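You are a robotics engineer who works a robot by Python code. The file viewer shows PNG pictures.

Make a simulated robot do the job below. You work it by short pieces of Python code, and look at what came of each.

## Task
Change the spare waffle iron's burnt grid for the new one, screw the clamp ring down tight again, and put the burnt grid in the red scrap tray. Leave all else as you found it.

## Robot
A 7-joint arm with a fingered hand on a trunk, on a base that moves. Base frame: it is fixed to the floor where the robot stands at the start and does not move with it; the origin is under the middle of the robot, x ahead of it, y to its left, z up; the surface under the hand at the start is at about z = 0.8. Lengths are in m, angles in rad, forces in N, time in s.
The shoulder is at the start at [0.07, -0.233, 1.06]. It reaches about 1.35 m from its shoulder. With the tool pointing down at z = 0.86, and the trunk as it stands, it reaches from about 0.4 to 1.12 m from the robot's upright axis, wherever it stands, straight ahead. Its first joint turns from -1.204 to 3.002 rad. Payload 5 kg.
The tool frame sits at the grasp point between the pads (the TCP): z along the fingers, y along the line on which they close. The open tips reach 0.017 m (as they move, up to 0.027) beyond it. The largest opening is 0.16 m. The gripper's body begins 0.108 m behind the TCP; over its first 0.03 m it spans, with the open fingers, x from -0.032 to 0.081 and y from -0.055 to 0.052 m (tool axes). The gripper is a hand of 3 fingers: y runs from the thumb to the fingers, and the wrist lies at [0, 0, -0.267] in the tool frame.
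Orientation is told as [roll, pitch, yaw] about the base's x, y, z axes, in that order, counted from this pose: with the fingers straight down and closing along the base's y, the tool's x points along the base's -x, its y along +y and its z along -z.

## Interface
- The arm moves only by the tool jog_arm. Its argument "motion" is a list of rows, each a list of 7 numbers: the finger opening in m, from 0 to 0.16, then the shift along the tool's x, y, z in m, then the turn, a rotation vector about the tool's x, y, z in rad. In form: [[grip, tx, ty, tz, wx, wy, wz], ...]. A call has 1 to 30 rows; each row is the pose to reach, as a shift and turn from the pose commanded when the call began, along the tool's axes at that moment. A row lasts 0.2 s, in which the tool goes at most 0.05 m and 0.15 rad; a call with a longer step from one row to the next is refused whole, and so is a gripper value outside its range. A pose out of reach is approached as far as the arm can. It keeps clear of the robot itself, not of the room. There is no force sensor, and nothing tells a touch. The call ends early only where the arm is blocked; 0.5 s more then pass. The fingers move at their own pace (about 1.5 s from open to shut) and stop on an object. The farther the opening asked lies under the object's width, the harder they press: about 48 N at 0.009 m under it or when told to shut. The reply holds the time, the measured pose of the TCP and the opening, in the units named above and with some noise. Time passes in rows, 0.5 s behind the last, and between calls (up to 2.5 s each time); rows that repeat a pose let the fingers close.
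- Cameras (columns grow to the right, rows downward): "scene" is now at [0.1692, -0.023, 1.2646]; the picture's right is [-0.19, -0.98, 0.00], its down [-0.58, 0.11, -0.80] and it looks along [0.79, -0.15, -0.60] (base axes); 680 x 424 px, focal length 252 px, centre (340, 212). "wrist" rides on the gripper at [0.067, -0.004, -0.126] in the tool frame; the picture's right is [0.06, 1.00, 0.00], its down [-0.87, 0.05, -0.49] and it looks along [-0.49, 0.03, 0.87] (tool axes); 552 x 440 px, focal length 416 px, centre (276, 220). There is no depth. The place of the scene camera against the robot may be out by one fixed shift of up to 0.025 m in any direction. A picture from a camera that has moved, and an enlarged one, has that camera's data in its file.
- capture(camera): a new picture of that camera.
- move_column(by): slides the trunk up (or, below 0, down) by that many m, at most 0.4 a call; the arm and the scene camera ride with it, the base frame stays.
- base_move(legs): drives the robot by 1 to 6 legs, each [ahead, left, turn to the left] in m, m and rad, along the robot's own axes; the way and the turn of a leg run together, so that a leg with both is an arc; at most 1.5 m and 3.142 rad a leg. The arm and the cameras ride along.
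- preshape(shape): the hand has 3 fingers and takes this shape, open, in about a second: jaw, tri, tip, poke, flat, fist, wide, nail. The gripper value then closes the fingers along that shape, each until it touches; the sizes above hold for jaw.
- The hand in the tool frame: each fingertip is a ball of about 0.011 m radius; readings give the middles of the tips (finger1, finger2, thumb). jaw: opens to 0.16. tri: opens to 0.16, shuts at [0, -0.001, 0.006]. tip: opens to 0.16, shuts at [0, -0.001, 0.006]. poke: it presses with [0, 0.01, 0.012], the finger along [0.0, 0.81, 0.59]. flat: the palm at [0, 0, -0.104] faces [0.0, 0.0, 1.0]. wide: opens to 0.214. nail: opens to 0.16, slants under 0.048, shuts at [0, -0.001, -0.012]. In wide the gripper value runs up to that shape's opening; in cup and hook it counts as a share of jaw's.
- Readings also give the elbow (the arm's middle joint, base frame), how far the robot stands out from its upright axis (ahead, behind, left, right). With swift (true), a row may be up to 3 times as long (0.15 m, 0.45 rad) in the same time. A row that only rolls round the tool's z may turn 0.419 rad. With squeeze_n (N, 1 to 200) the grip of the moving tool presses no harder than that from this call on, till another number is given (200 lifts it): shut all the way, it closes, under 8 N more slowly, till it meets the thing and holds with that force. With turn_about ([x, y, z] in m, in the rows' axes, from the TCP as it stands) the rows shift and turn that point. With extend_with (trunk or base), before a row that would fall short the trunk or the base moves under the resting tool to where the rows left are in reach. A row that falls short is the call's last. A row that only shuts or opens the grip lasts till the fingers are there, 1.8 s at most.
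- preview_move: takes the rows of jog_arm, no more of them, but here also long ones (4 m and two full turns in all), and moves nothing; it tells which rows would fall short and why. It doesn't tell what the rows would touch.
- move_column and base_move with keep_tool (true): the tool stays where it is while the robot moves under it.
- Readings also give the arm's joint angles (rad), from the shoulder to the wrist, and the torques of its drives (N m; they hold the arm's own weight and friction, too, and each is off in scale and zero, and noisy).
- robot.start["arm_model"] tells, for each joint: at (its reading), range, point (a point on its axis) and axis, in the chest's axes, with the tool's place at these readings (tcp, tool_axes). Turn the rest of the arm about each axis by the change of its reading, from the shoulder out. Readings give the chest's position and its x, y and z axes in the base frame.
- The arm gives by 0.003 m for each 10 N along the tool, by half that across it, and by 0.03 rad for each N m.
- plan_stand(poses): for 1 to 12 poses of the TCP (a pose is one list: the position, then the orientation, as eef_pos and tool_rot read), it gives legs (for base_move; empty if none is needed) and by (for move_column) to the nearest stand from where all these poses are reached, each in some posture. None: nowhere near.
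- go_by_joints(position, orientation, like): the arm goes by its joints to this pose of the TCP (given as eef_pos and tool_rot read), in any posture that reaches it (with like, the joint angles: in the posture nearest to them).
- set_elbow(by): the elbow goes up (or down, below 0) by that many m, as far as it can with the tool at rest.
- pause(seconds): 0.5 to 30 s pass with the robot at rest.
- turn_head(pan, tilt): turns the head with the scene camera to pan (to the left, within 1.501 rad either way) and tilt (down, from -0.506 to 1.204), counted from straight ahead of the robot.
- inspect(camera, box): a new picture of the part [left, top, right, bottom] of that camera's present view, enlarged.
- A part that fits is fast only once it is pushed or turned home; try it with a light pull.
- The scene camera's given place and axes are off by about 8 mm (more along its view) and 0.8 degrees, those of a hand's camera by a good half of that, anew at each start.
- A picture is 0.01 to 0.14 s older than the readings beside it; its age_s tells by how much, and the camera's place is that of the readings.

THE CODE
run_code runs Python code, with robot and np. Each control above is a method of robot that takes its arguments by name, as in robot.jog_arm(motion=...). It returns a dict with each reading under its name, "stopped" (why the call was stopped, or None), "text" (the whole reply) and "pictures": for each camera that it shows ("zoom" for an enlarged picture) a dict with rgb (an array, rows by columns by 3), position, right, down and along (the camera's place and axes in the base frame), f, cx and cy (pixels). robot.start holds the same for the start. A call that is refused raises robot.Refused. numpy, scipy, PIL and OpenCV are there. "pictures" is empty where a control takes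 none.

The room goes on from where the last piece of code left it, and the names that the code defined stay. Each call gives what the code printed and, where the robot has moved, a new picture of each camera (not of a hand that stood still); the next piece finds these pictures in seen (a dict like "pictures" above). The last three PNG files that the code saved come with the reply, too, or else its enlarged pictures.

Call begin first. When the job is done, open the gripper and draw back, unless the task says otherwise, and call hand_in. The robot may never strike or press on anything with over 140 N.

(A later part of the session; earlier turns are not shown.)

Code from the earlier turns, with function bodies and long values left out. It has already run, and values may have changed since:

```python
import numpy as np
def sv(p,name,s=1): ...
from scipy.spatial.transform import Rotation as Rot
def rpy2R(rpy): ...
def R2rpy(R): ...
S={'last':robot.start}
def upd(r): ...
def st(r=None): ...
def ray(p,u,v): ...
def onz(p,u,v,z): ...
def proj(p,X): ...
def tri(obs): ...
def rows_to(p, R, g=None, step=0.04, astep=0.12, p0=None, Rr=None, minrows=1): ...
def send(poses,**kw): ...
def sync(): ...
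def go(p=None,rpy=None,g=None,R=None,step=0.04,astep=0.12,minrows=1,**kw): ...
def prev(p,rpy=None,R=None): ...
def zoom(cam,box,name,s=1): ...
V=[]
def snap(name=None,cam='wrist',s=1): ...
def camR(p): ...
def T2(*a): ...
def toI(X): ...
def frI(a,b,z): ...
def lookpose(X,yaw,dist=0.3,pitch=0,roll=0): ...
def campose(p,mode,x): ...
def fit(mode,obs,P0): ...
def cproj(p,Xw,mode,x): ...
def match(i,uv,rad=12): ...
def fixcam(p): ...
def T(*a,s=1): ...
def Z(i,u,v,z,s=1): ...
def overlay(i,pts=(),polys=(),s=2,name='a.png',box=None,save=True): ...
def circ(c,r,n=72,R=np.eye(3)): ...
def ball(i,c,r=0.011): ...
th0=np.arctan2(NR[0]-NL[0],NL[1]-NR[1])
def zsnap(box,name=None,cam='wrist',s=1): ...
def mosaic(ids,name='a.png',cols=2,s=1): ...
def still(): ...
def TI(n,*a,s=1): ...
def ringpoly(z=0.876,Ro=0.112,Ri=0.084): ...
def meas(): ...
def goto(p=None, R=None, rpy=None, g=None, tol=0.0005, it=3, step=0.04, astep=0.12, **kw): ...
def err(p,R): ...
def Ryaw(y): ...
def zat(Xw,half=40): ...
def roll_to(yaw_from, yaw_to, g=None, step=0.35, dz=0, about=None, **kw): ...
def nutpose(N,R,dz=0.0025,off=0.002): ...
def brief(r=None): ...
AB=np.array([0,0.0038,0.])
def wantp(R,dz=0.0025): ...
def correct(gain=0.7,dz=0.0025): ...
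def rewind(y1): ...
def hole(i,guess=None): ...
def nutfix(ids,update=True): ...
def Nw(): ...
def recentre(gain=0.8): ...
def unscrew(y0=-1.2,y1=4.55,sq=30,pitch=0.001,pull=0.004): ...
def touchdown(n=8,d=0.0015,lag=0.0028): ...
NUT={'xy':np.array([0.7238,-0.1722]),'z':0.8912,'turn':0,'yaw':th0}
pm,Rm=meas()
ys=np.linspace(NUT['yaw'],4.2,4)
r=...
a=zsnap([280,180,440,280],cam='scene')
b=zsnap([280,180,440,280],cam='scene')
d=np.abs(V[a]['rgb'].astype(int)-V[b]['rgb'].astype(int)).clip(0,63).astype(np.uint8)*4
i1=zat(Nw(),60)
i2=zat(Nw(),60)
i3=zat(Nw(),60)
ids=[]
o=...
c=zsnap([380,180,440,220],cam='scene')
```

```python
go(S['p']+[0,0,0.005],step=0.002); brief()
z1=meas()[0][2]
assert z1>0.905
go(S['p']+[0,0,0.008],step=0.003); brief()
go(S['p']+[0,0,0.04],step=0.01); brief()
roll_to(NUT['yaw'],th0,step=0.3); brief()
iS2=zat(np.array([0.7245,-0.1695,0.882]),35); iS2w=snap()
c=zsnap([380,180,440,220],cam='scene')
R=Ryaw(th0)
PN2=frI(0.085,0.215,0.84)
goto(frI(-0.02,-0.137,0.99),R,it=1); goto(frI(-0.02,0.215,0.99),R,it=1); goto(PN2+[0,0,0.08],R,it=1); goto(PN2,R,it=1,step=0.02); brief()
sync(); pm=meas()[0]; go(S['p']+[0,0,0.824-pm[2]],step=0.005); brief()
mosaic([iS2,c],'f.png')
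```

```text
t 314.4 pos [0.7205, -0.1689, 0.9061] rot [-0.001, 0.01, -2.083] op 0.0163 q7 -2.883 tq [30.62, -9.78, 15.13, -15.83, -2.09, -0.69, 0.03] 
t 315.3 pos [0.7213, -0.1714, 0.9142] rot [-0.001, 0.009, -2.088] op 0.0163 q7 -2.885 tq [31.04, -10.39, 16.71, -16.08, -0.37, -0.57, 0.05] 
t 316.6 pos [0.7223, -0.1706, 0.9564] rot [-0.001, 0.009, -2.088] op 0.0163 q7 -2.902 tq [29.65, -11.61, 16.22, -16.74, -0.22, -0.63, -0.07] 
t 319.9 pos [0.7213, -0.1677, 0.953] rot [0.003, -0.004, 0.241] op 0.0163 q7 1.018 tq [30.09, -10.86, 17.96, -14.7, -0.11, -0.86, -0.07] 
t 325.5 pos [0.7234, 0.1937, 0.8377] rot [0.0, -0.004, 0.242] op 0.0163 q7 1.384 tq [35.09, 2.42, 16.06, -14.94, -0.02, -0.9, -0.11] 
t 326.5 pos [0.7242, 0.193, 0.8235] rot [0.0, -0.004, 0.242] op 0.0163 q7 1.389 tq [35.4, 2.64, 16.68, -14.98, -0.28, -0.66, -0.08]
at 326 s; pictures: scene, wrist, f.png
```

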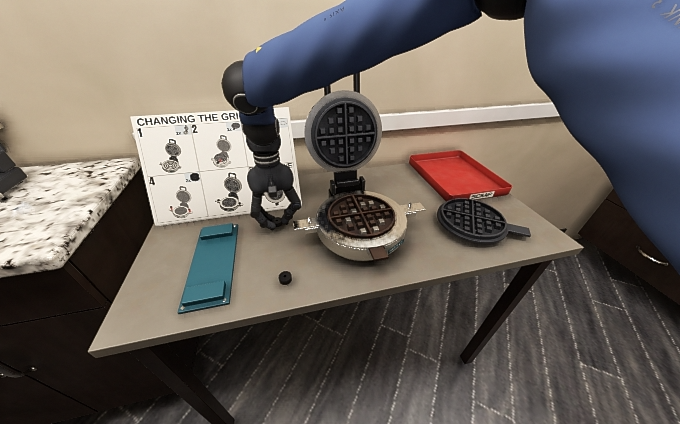

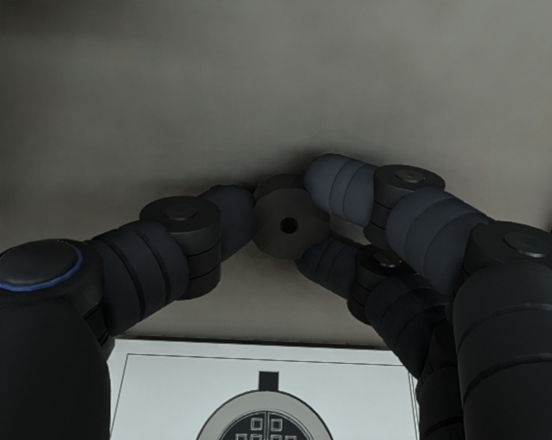

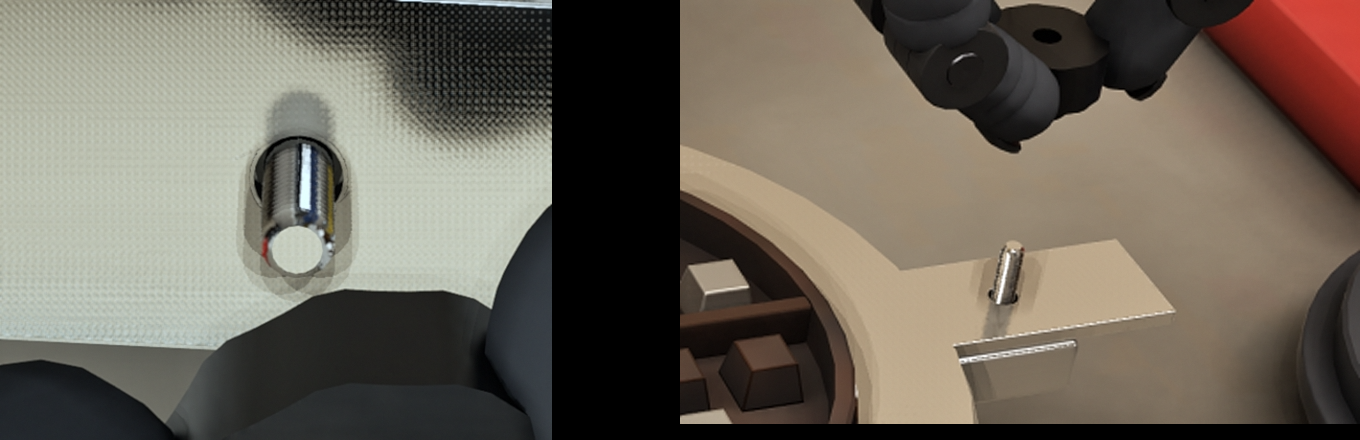

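```python
touchdown(4); brief()
```

```text
z 0.8217 lag -0.0003 [36.09, 2.76, 16.65, -14.19]
   z 0.8205 lag -0.0000 [35.03, 2.13, 15.74, -14.69]
   z 0.8190 lag -0.0000 [36.16, 1.91, 16.54, -14.27]
   z 0.8195 lag 0.0020 [34.23, 2.15, 15.11, -15.25]
t 328.3 pos [0.7244, 0.1912, 0.8195] rot [0.002, -0.004, 0.242] op 0.0163 q7 1.389 tq [34.23, 2.15, 15.11, -15.25, -0.31, -0.77, -0.14]
at 328 s; pictures: scene, wrist
```

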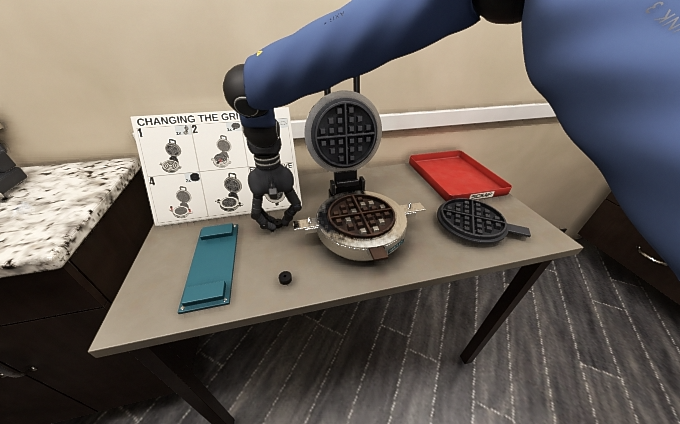

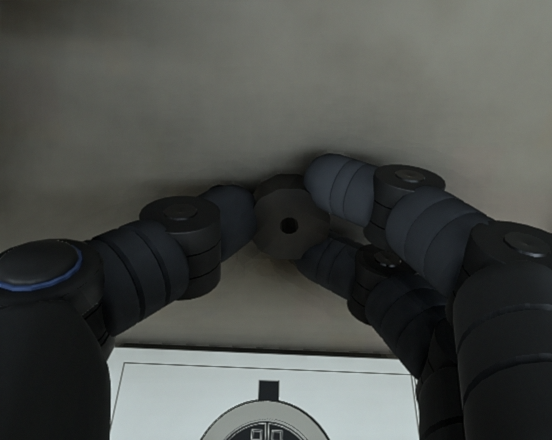

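```python
go(S['p']+[0,0,0.001]); pm,Rm=meas(); N2=pm+Rm@AB; print(N2)
go(g=0.046,minrows=2)
go(S['p']+[0,0,0.03],step=0.01); b=snap()
go(S['p']+[0,0,0.12])
SL=np.array([0.6564,0.0936,0.8883]); SR=np.array([0.7245,-0.1695,0.8878])
print(toI(SL),toI(SR))
yR=th0+np.pi/2; R=Ryaw(yR)
goto(frI(-0.03,0.1,0.99),Ryaw(th0+0.4),it=1); goto(frI(-0.03,-0.16,0.99),R,it=1); 
goto(frI(0,-0.159,0.915),R,g=0.055,step=0.02,it=2); st()
iE=snap(); iEz=zat(frI(0,-0.155,0.874),70)
sv(V[iEz],'f.png',2); sv(V[b],'e.png')
```

```text
[0.72308932 0.19508926 0.8195076 ]
[-7.78298128e-04  1.35845525e-01  8.88300000e-01] [ 0.00106923 -0.13591872  0.8878    ]
t 339.4 pos [0.7297, -0.1906, 0.9153] rot [0.001, -0.002, 1.818] open 0.0541 stop None 
  q [2.283, 0.559, -2.236, 1.92, -1.141, 0.466, -0.557] tq [30.07, -11.98, 16.42, -14.67, -0.48, -0.71, -0.03] elbow [0.4599, -0.5062, 1.415]
at 339 s; pictures: scene, wrist, f.png, e.png
```

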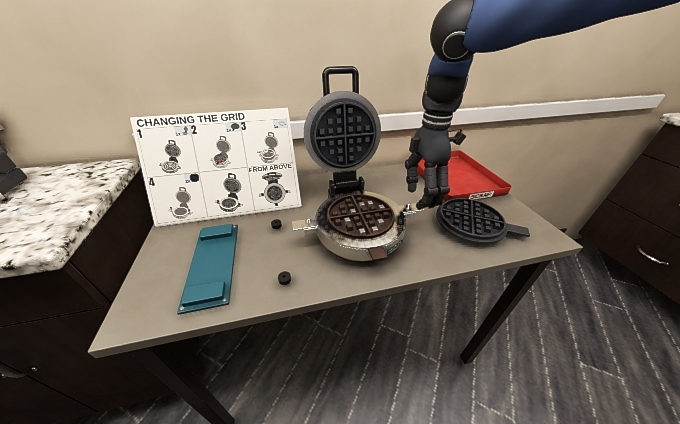

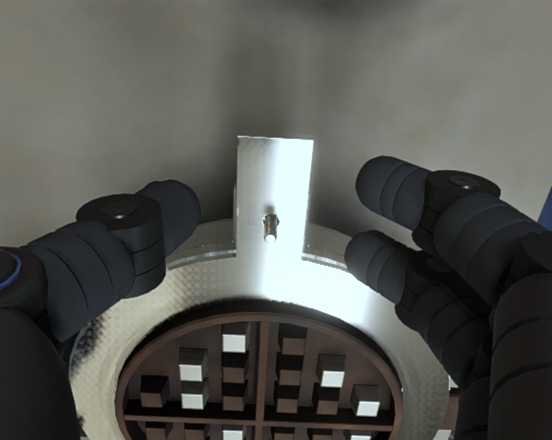

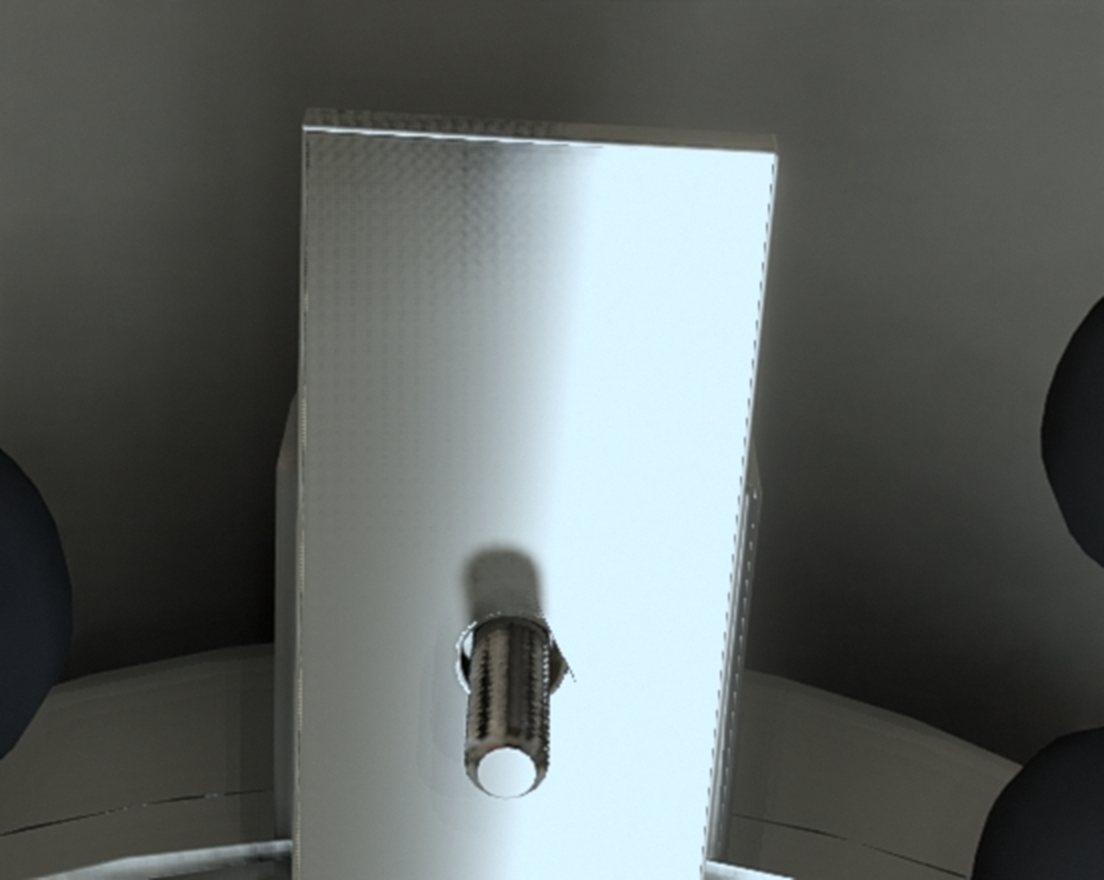

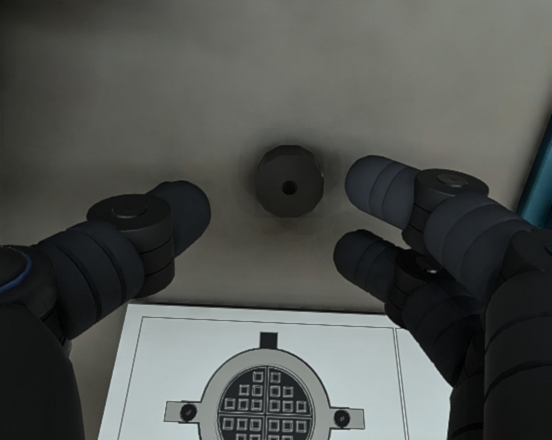

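```python
sync(); roll_to(yR,yR-np.pi,step=0.3); brief(); iE2=zat(frI(0,-0.155,0.874),70); sv(V[iE2],'f.png',2)
roll_to(yR-np.pi,yR,step=0.3); brief(); iE3=zat(frI(0,-0.155,0.874),70); sv(V[iE3],'g.png',1)
print(iEz,iE2,iE3)
```

```text
t 342.0 pos [0.7269, -0.1916, 0.9139] rot [-0.001, -0.001, -1.327] op 0.0542 q7 2.562 tq [32.51, -11.37, 17.99, -13.69, -0.37, -0.69, -0.01] 
t 344.6 pos [0.7279, -0.1897, 0.9154] rot [0.002, -0.002, 1.82] op 0.0542 q7 -0.564 tq [31.34, -12.61, 16.47, -15.56, -0.5, -0.51, 0.01] 
88 89 90
at 345 s; pictures: scene, wrist, f.png, g.png
```

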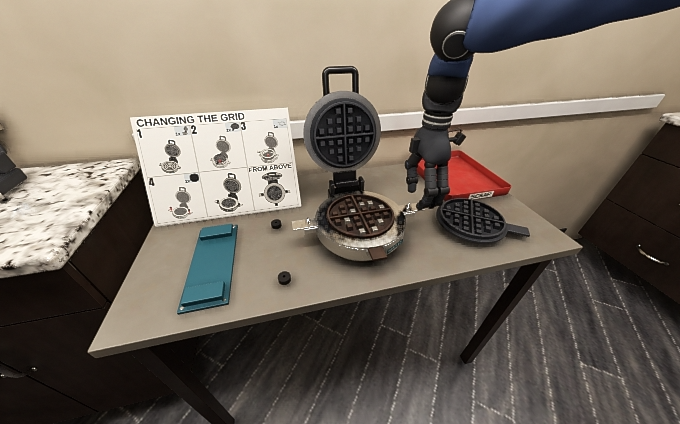

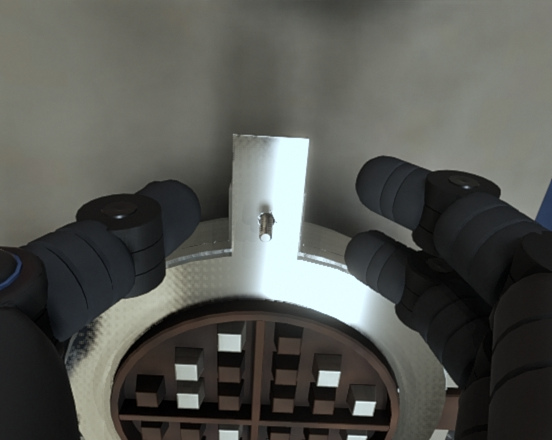

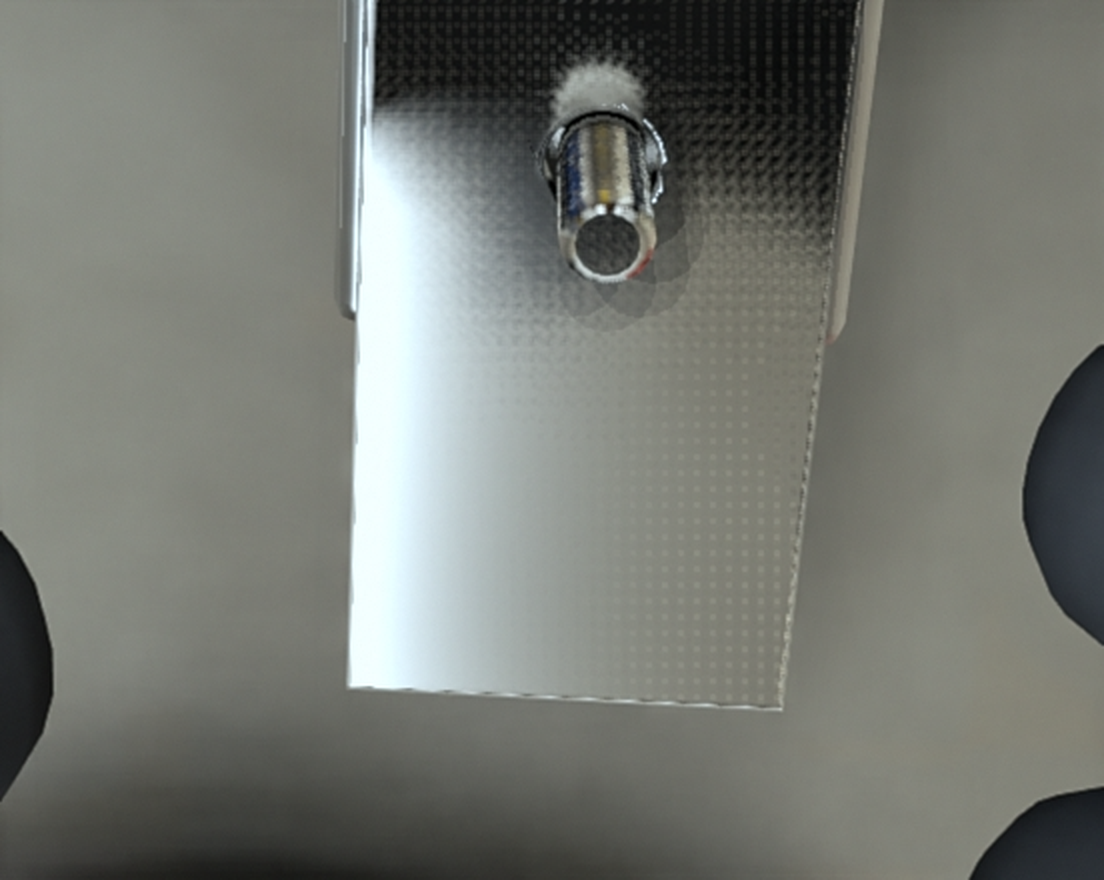

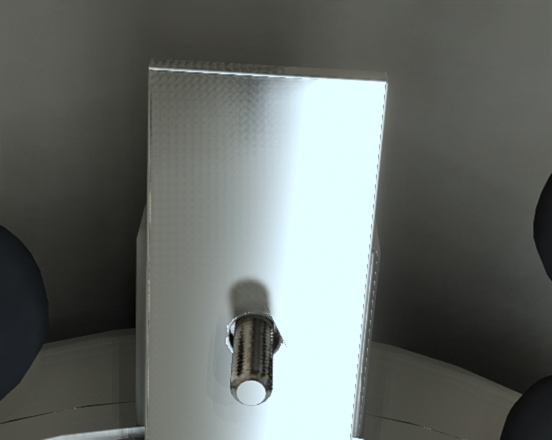

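```python
c1=TI('c1',(88,303,127),(89,783,711),s=2)
c2=TI('c2',(88,777,153),(89,348,688),s=2)
hh=TI('hole',(88,513,661),(89,602,161),s=2)
ss=TI('stud',(88,507,772),(89,608,244),s=2)
print('thick',np.linalg.norm(Z(88,305,109,c1[2]-0.003,2)[:2]-c1[:2]),np.linalg.norm(Z(88,305,109,c1[2]-0.004,2)[:2]-c1[:2]))
print('lug',toI(Z(89,340,318,c1[2]-0.004,2)),toI(Z(89,840,342,c1[2]-0.004,2)))
ee=(c1+c2)/2
print(np.linalg.norm(c1-c2),np.linalg.norm((ee-hh)[:2]),np.arctan2(*(hh-ee)[[1,0]]), np.arctan2(*(c1-c2)[[1,0]])+np.pi/2)
```

```text
c1 [ 0.7512 -0.2047  0.8718] I: [ 0.0184 -0.1766  0.8718] 0.2
c2 [ 0.7197 -0.2126  0.8716] I: [-0.0141 -0.1765  0.8716] 0.8
hole [ 0.7252 -0.1689  0.8712] I: [ 0.0019 -0.1355  0.8712] 0.1
stud [ 0.7254 -0.1691  0.8877] I: [ 0.002  -0.1358  0.8877] 0.7
thick 0.0003504257143077337 0.00028977387457138575
lug [-0.01567572 -0.14892544  0.8678    ] [ 0.01989429 -0.14866428  0.8678    ]
0.03247614509143594 0.041050274055114425 1.8231603800148544 1.8165218157724587
at 345 s; pictures: none, as the robot has not moved
```

```python
yR=1.819; R=Ryaw(yR)
PE=frI(0.002,-0.1595,0.876)
def settle(p,R,n=3,gain=0.7,tol=0.0007):
    for k in range(n):
        pm,Rm=meas(); e=p-pm; w=Rot.from_matrix(R@Rm.T).as_rotvec()
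        if np.linalg.norm(e)<tol and np.linalg.norm(w)<0.004: break
        go(S['p']+gain*e,R=Rot.from_rotvec(gain*w).as_matrix()@S['R'],minrows=2)
    return err(p,R)
goto(PE+[0,0,0.012],R,it=1,step=0.01); print(settle(PE+[0,0,0.012],R,2))
pm,Rm=meas(); go(S['p']+(PE-pm),step=0.004); print(settle(PE,R,2))
w0_=snap()
r=go(g=0.0,squeeze_n=12); r=go(minrows=3); brief(); print(r['fingertips'])
a=zat(frI(0,-0.155,0.872),80); c=zsnap([385,185,445,225],cam='scene')
mosaic([a,c],'f.png',s=1.2)
```

```text
(array([ 0.0004, -0.0008, -0.0017]), array([ 0.   ,  0.006, -0.002]))
(array([ 0.0001, -0.0009, -0.0014]), array([ 0.003, -0.004, -0.002]))
t 351.4 pos [0.7305, -0.1924, 0.8734] rot [-0.003, -0.002, 1.817] op 0.0293 q7 -0.553 tq [32.44, -11.88, 18.84, -15.56, 0.45, -1.21, -0.01] 
[[0.0153, 0.0244, 0.0061], [-0.0153, 0.026, 0.0061], [0.0, -0.0234, 0.004]]
at 351 s; pictures: scene, wrist, f.png
```

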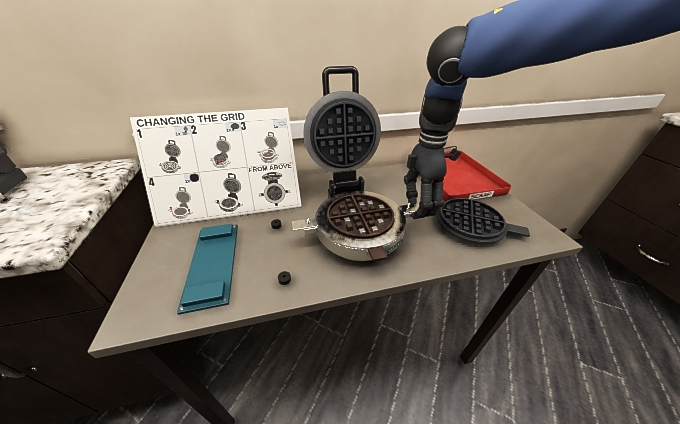

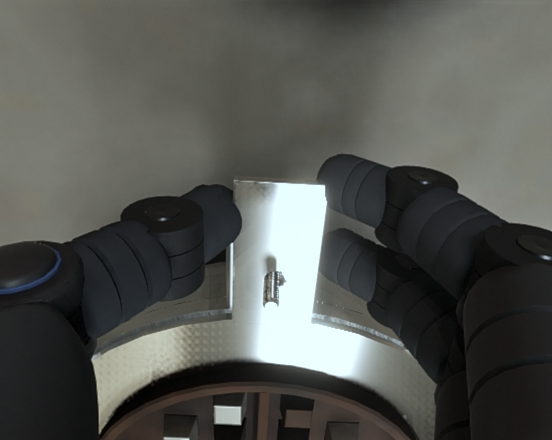

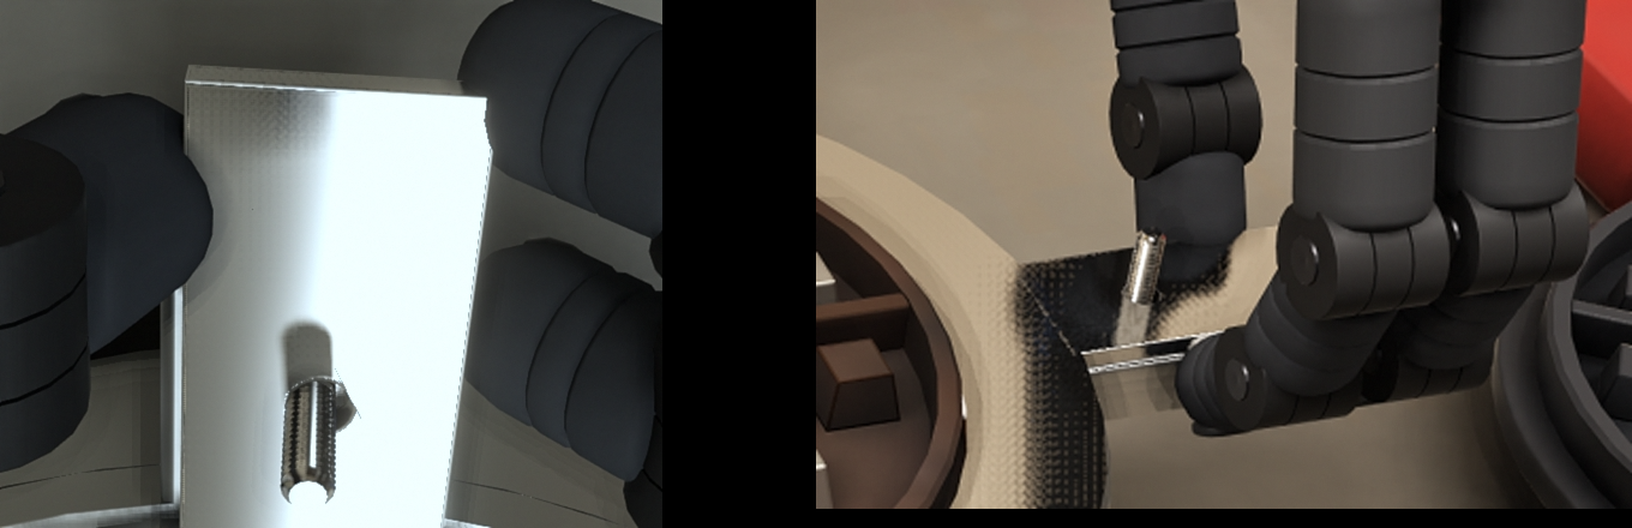

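```python
def toolray(i,u,v):
    p=V[i]; o,d=ray(fixcam(p),u,v); return p['Rt'].T@(o-p['eef']),p['Rt'].T@d
def earfit(i,uv1,uv2,wd=0.0323):
    # both end corners at the same tool z, known width
    o,d1=toolray(i,*uv1); o,d2=toolray(i,*uv2)
    k=wd/np.linalg.norm(d1/d1[2]-d2/d2[2])
    return (o+k*d1/d1[2]).round(4),(o+k*d2/d2[2]).round(4)
print(earfit(a,(187/1.2,82/1.2),(486/1.2,99/1.2)))
pm,Rm=meas(); print(Rm.T@(c1-pm),Rm.T@(c2-pm))
print([ (Rm.T@(Z(a,u,v,0.8716,1.2)-pm)).round(4) for u,v in [(187,82),(486,99),(319,405)]])
```

```text
(array([ 0.0145, -0.0156,  0.0061]), array([0.0145, 0.0167, 0.0061]))
[ 0.01697734 -0.01707321  0.00161728] [0.01696221 0.01540277 0.00171988]
[array([ 0.0164, -0.0152,  0.0018]), array([0.0164, 0.016 , 0.0017]), array([-0.0243,  0.0009,  0.0018])]
at 351 s; pictures: none, as the robot has not moved
```

```python
go(g=0.046,minrows=2); brief()
PE=frI(0.001,-0.158,0.8762)
print(settle(PE,R,3,tol=0.0006))
r=go(g=0.0,squeeze_n=12); r=go(minrows=3); brief(); print(r['fingertips'])
a=zat(frI(0,-0.155,0.872),80); s0=zsnap([280,180,440,280],cam='scene')
go(S['p']+[0,0,0.005],step=0.002,minrows=3); brief(); print(S['last']['fingertips'])
b=zat(frI(0,-0.155,0.875),80); s1=zsnap([280,180,440,280],cam='scene')
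mosaic([a,s0,b,s1],'f.png',s=1.2)
```

```text
t 352.8 pos [0.7313, -0.1921, 0.8746] rot [-0.005, 0.0, 1.817] op 0.0458 q7 -0.555 tq [31.67, -9.82, 17.06, -13.14, -0.29, -0.68, -0.05] 
(array([-0.0001, -0.0002,  0.0003]), array([ 0.005, -0.002, -0.004]))
t 356.8 pos [0.7299, -0.1915, 0.8762] rot [-0.001, -0.004, 1.815] op 0.0273 q7 -0.55 tq [32.31, -11.35, 19.11, -17.12, 0.34, -1.26, -0.09] 
[[0.0148, 0.022, 0.0062], [-0.0151, 0.0255, 0.0064], [-0.0003, -0.0238, 0.0044]]
t 357.9 pos [0.7305, -0.1902, 0.8811] rot [-0.001, -0.004, 1.815] op 0.0264 q7 -0.55 tq [31.95, -12.18, 18.0, -15.49, 0.54, -1.01, -0.08] 
[[0.0148, 0.022, 0.0062], [-0.0147, 0.0232, 0.006], [-0.0003, -0.0238, 0.0044]]
at 358 s; pictures: scene, wrist, f.png
```

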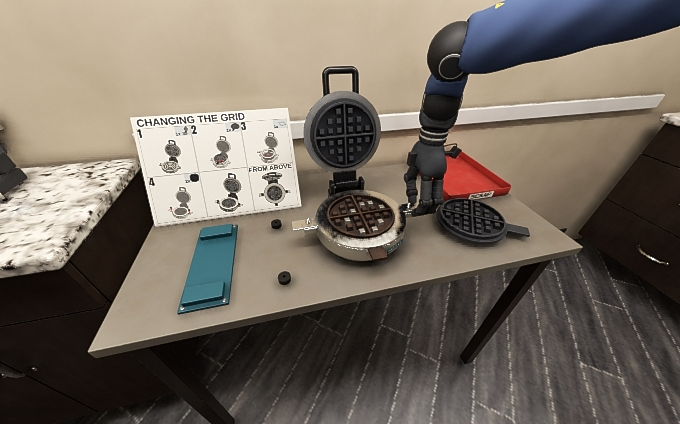

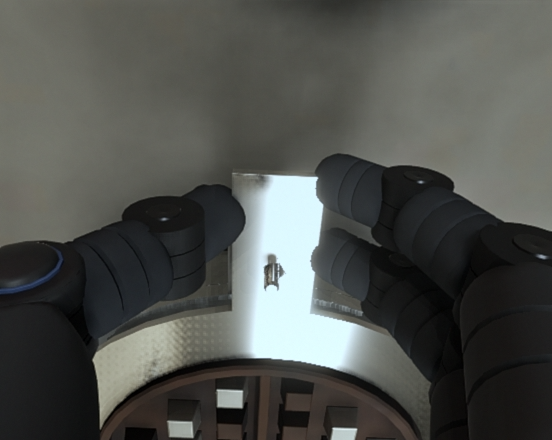

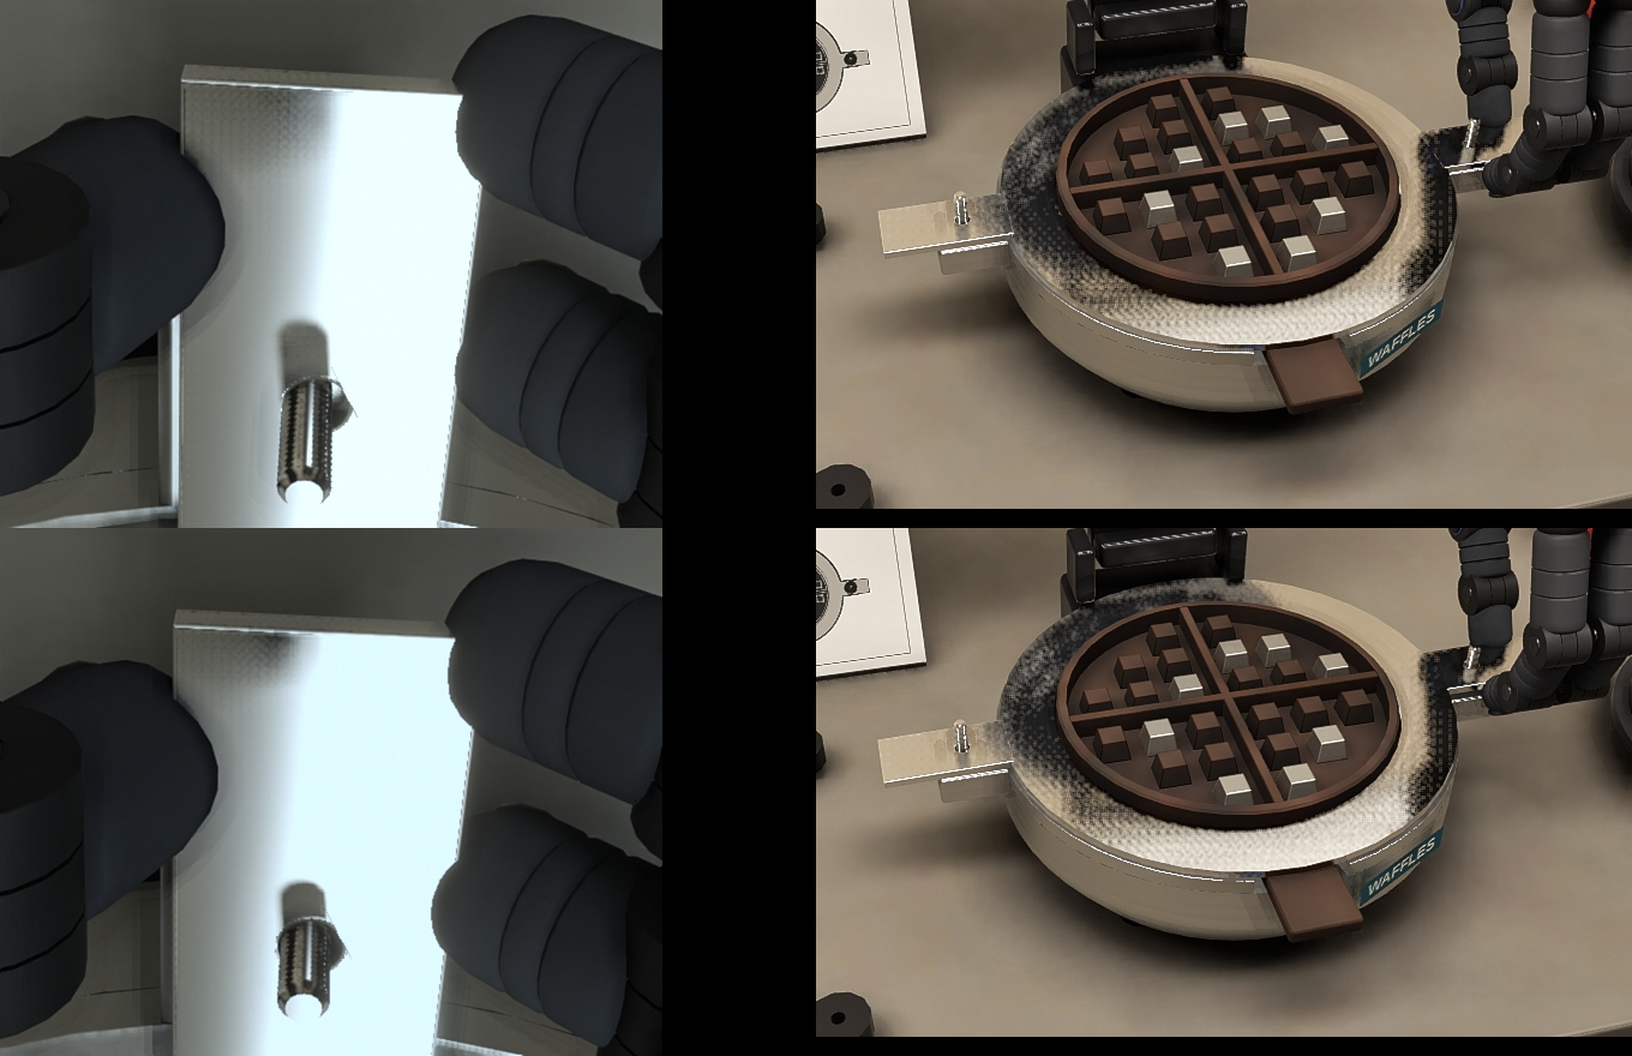

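```python
r=go(g=0.0,squeeze_n=48,minrows=4); brief(); print(r['fingertips'])
a=snap()
go(S['p']+[0,0,0.005],step=0.002,minrows=3); brief(); print(S['last']['fingertips'])
b=zat(frI(0,-0.155,0.88),80); s1=zsnap([280,180,440,280],cam='scene'); s2=zsnap([285,205,335,240],cam='scene')
mosaic([a,s2,b,s1],'f.png',s=1.2)
```

```text
t 358.7 pos [0.7308, -0.1899, 0.8815] rot [0.001, -0.005, 1.815] op 0.0258 q7 -0.552 tq [32.46, -11.45, 17.75, -14.83, 0.58, -0.8, -0.05] 
[[0.0148, 0.022, 0.0062], [-0.0148, 0.0237, 0.0061], [-0.0005, -0.0211, 0.0036]]
t 359.8 pos [0.7302, -0.1909, 0.8854] rot [-0.003, -0.003, 1.817] op 0.026 q7 -0.55 tq [31.67, -12.07, 18.37, -13.8, -0.31, -0.28, 0.12] 
[[0.0141, 0.0211, 0.0059], [-0.0148, 0.0237, 0.0061], [-0.0005, -0.0211, 0.0036]]
at 360 s; pictures: scene, wrist, f.png
```

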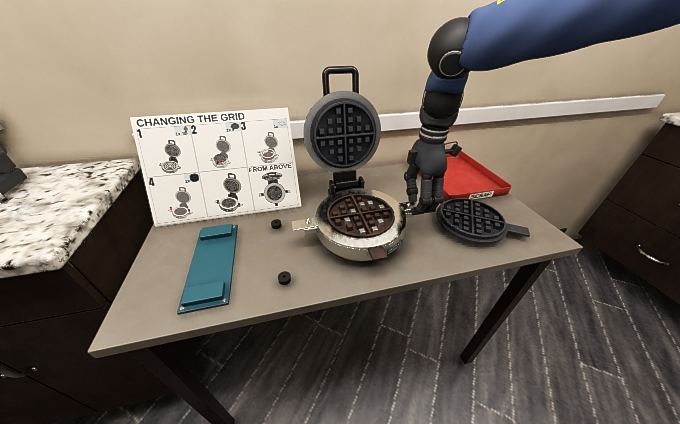

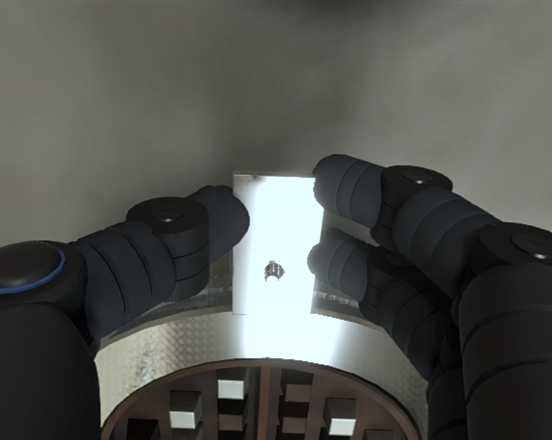

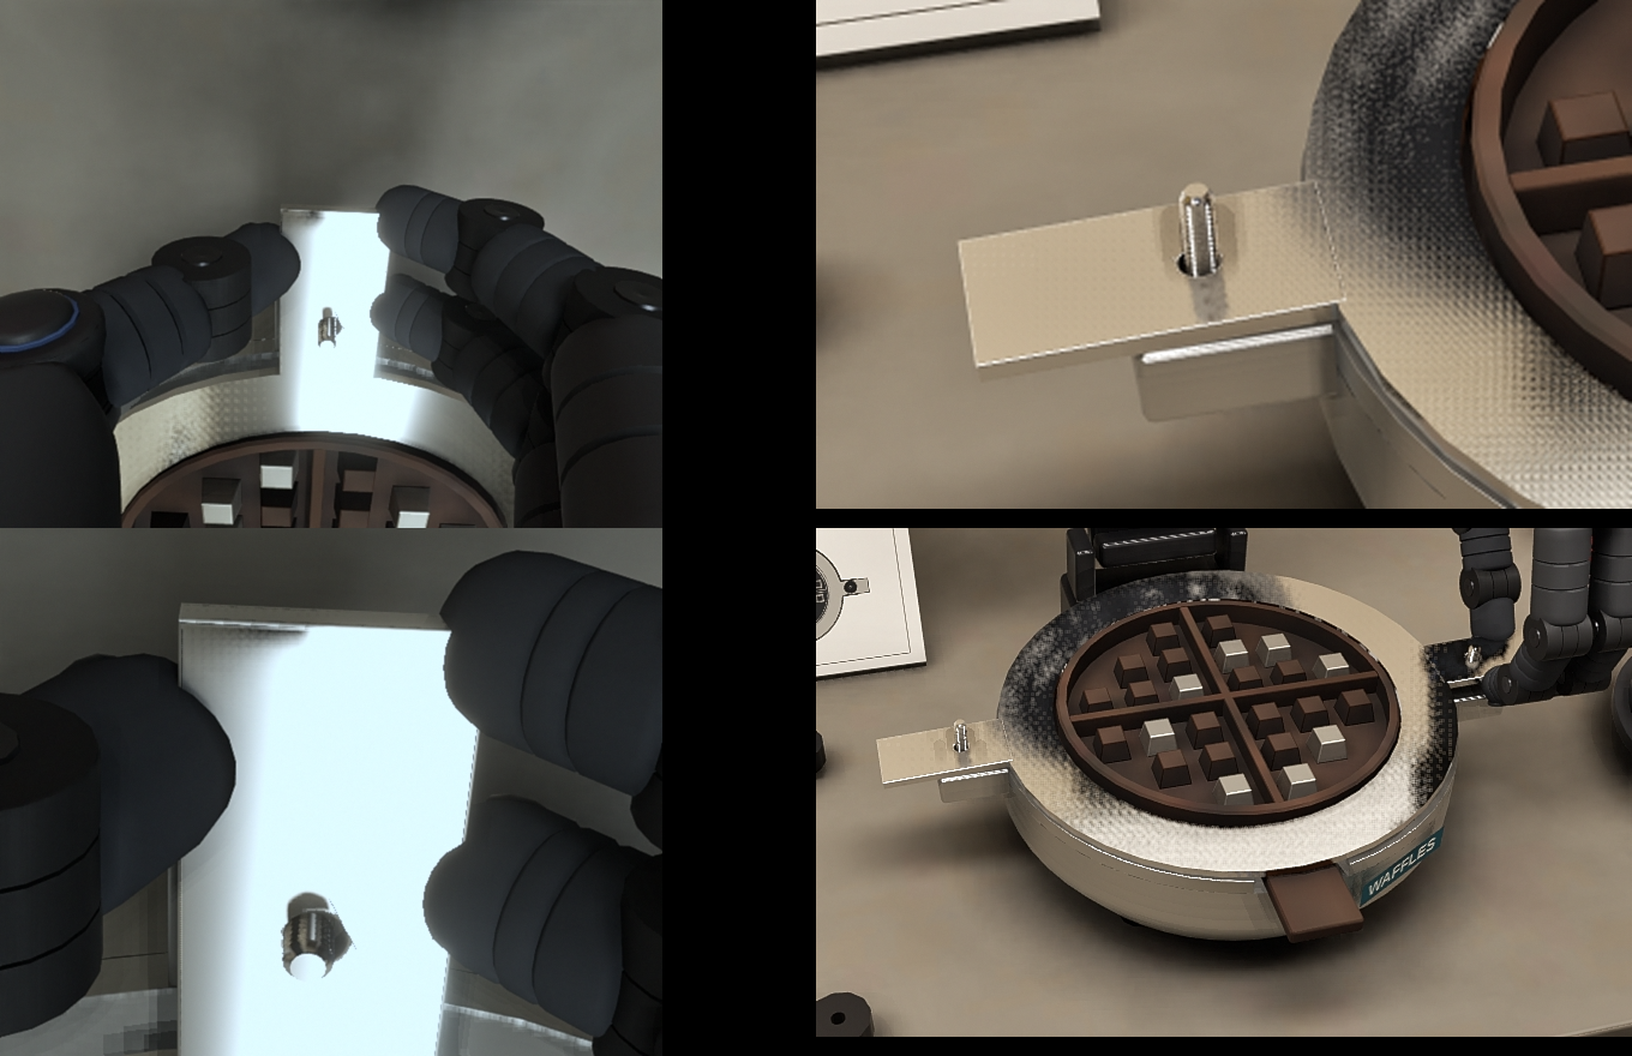

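```python
aax=frI(1,0,0)-frI(0,0,0); bax=frI(0,1,0)-frI(0,0,0)
def rot_about(w,pt_tool,shift=(0,0,0),**kw):
    # w: world rotvec; pt_tool: pivot in the tool frame
    Rn=Rot.from_rotvec(w).as_matrix()@S['R']; pn=S['p']+S['R']@pt_tool-Rn@pt_tool+np.array(shift)
    return go(pn,R=Rn,**kw)
HOLE_T=np.array([-0.023,0,0.005])
ids=[]
for k in range(3):
    rot_about(0.04*aax,HOLE_T,shift=0.0008*aax if k==0 else (0,0,0),astep=0.015,minrows=3); brief(); print(S['last']['fingertips'])
    ids+= [zat(frI(0,-0.15,0.88),80),zsnap([280,190,360,240],cam='scene')]
mosaic(ids,'f.png',s=0.9)
```

```text
t 360.7 pos [0.7306, -0.1902, 0.8852] rot [-0.001, -0.042, 1.816] op 0.0259 q7 -0.564 tq [30.94, -12.63, 18.36, -14.96, 0.34, -0.6, -0.12] 
[[0.0144, 0.0213, 0.0051], [-0.0148, 0.0237, 0.0061], [-0.0005, -0.0211, 0.0036]]
t 361.8 pos [0.729, -0.1923, 0.8853] rot [0.0, -0.081, 1.819] op 0.0132 q7 -0.581 tq [32.62, -13.19, 20.69, -16.41, 2.26, -0.78, -0.11] 
[[0.0151, 0.0048, 0.0002], [-0.0149, 0.0071, 0.0006], [-0.0004, -0.0001, -0.005]]
t 362.9 pos [0.729, -0.1923, 0.8853] rot [-0.002, -0.121, 1.82] op 0.005 q7 -0.593 tq [31.06, -14.91, 21.26, -15.68, 3.98, -1.04, -0.02] 
[[0.015, 0.005, 0.0024], [-0.0149, 0.006, 0.0033], [0.0, 0.001, -0.0027]]
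at 363 s; pictures: scene, wrist, f.png
```

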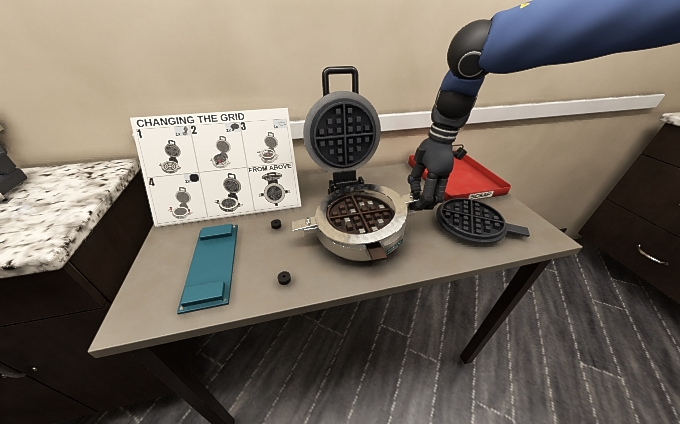

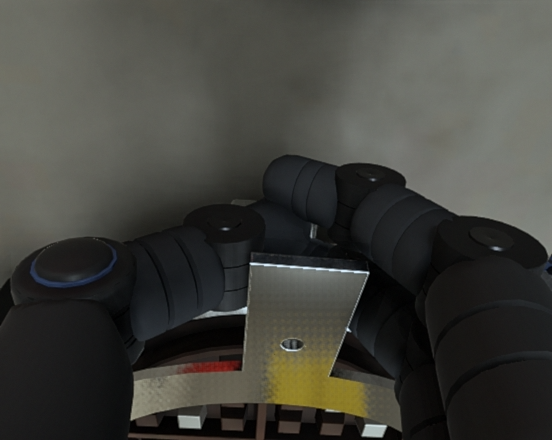

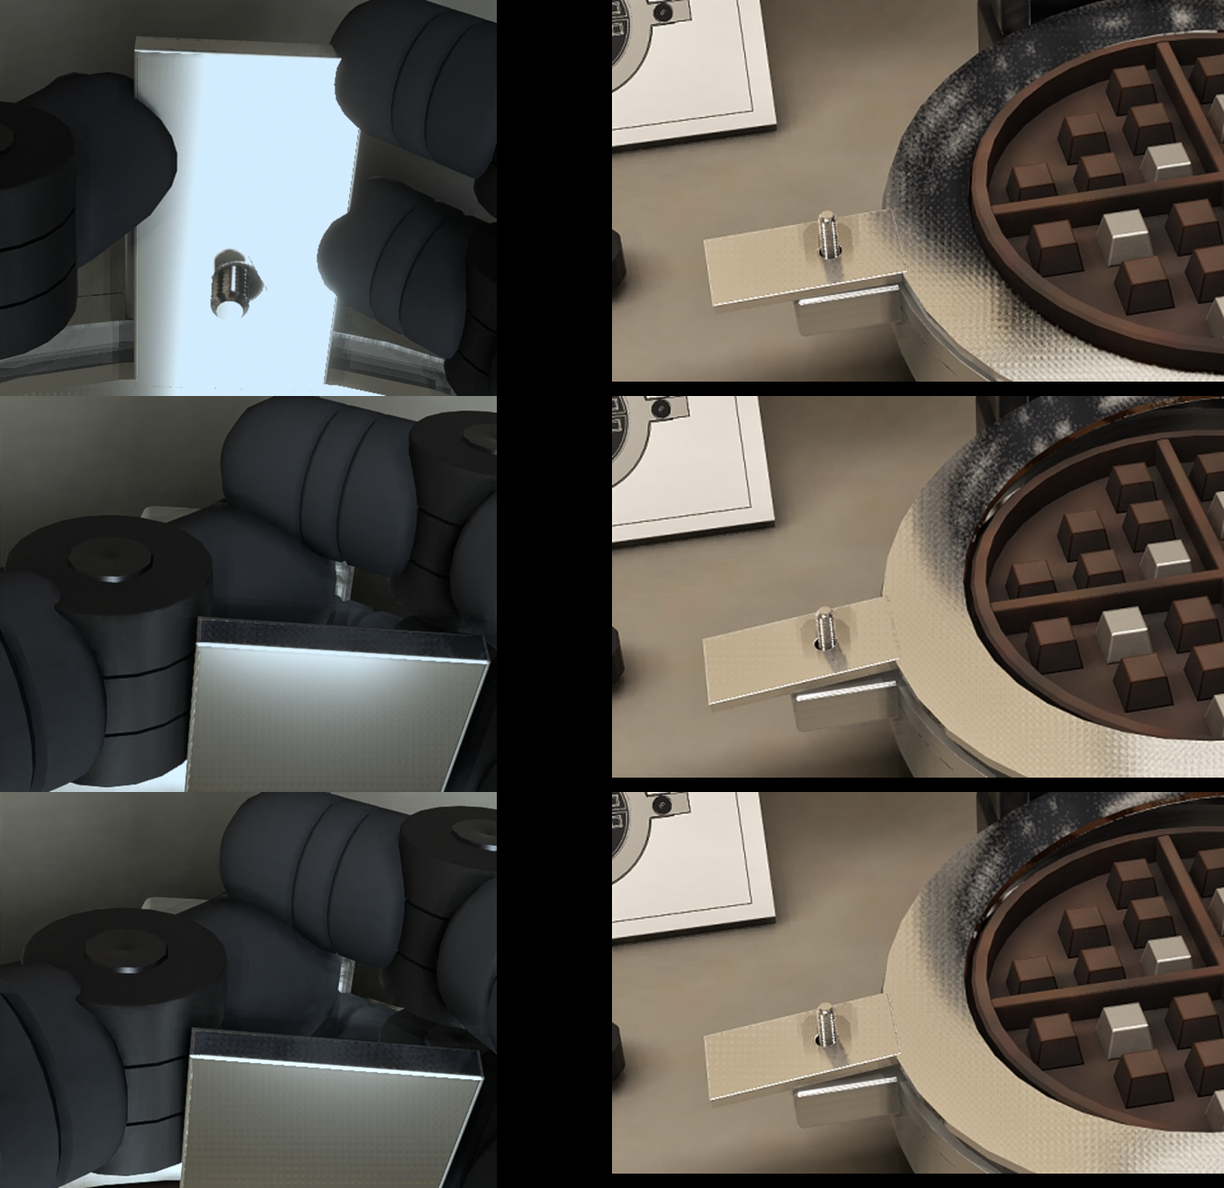

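```python
r=go(g=0.0,squeeze_n=6,minrows=2); brief()
rot_about(-0.06*aax,HOLE_T,astep=0.015,minrows=4); brief(); print(S['last']['fingertips'])
a=snap(); s1=zsnap([280,180,440,280],cam='scene'); s2=zsnap([385,175,455,225],cam='scene'); b=zsnap([220,180,380,370])
mosaic([a,s2,b,s1],'f.png',s=1.2)
```

```text
t 363.7 pos [0.7303, -0.1911, 0.8836] rot [-0.003, -0.121, 1.82] op 0.0012 q7 -0.592 tq [31.38, -13.99, 21.27, -14.03, 3.1, -0.64, 0.11] 
t 365.0 pos [0.7309, -0.1924, 0.8873] rot [0.003, -0.071, 1.818] op 0.0001 q7 -0.579 tq [30.62, -12.67, 17.76, -12.48, 1.47, -0.79, 0.01] 
[[0.0152, 0.0059, 0.0055], [-0.0149, 0.01, 0.0047], [0.0004, -0.0044, 0.0011]]
at 365 s; pictures: scene, wrist, f.png
```

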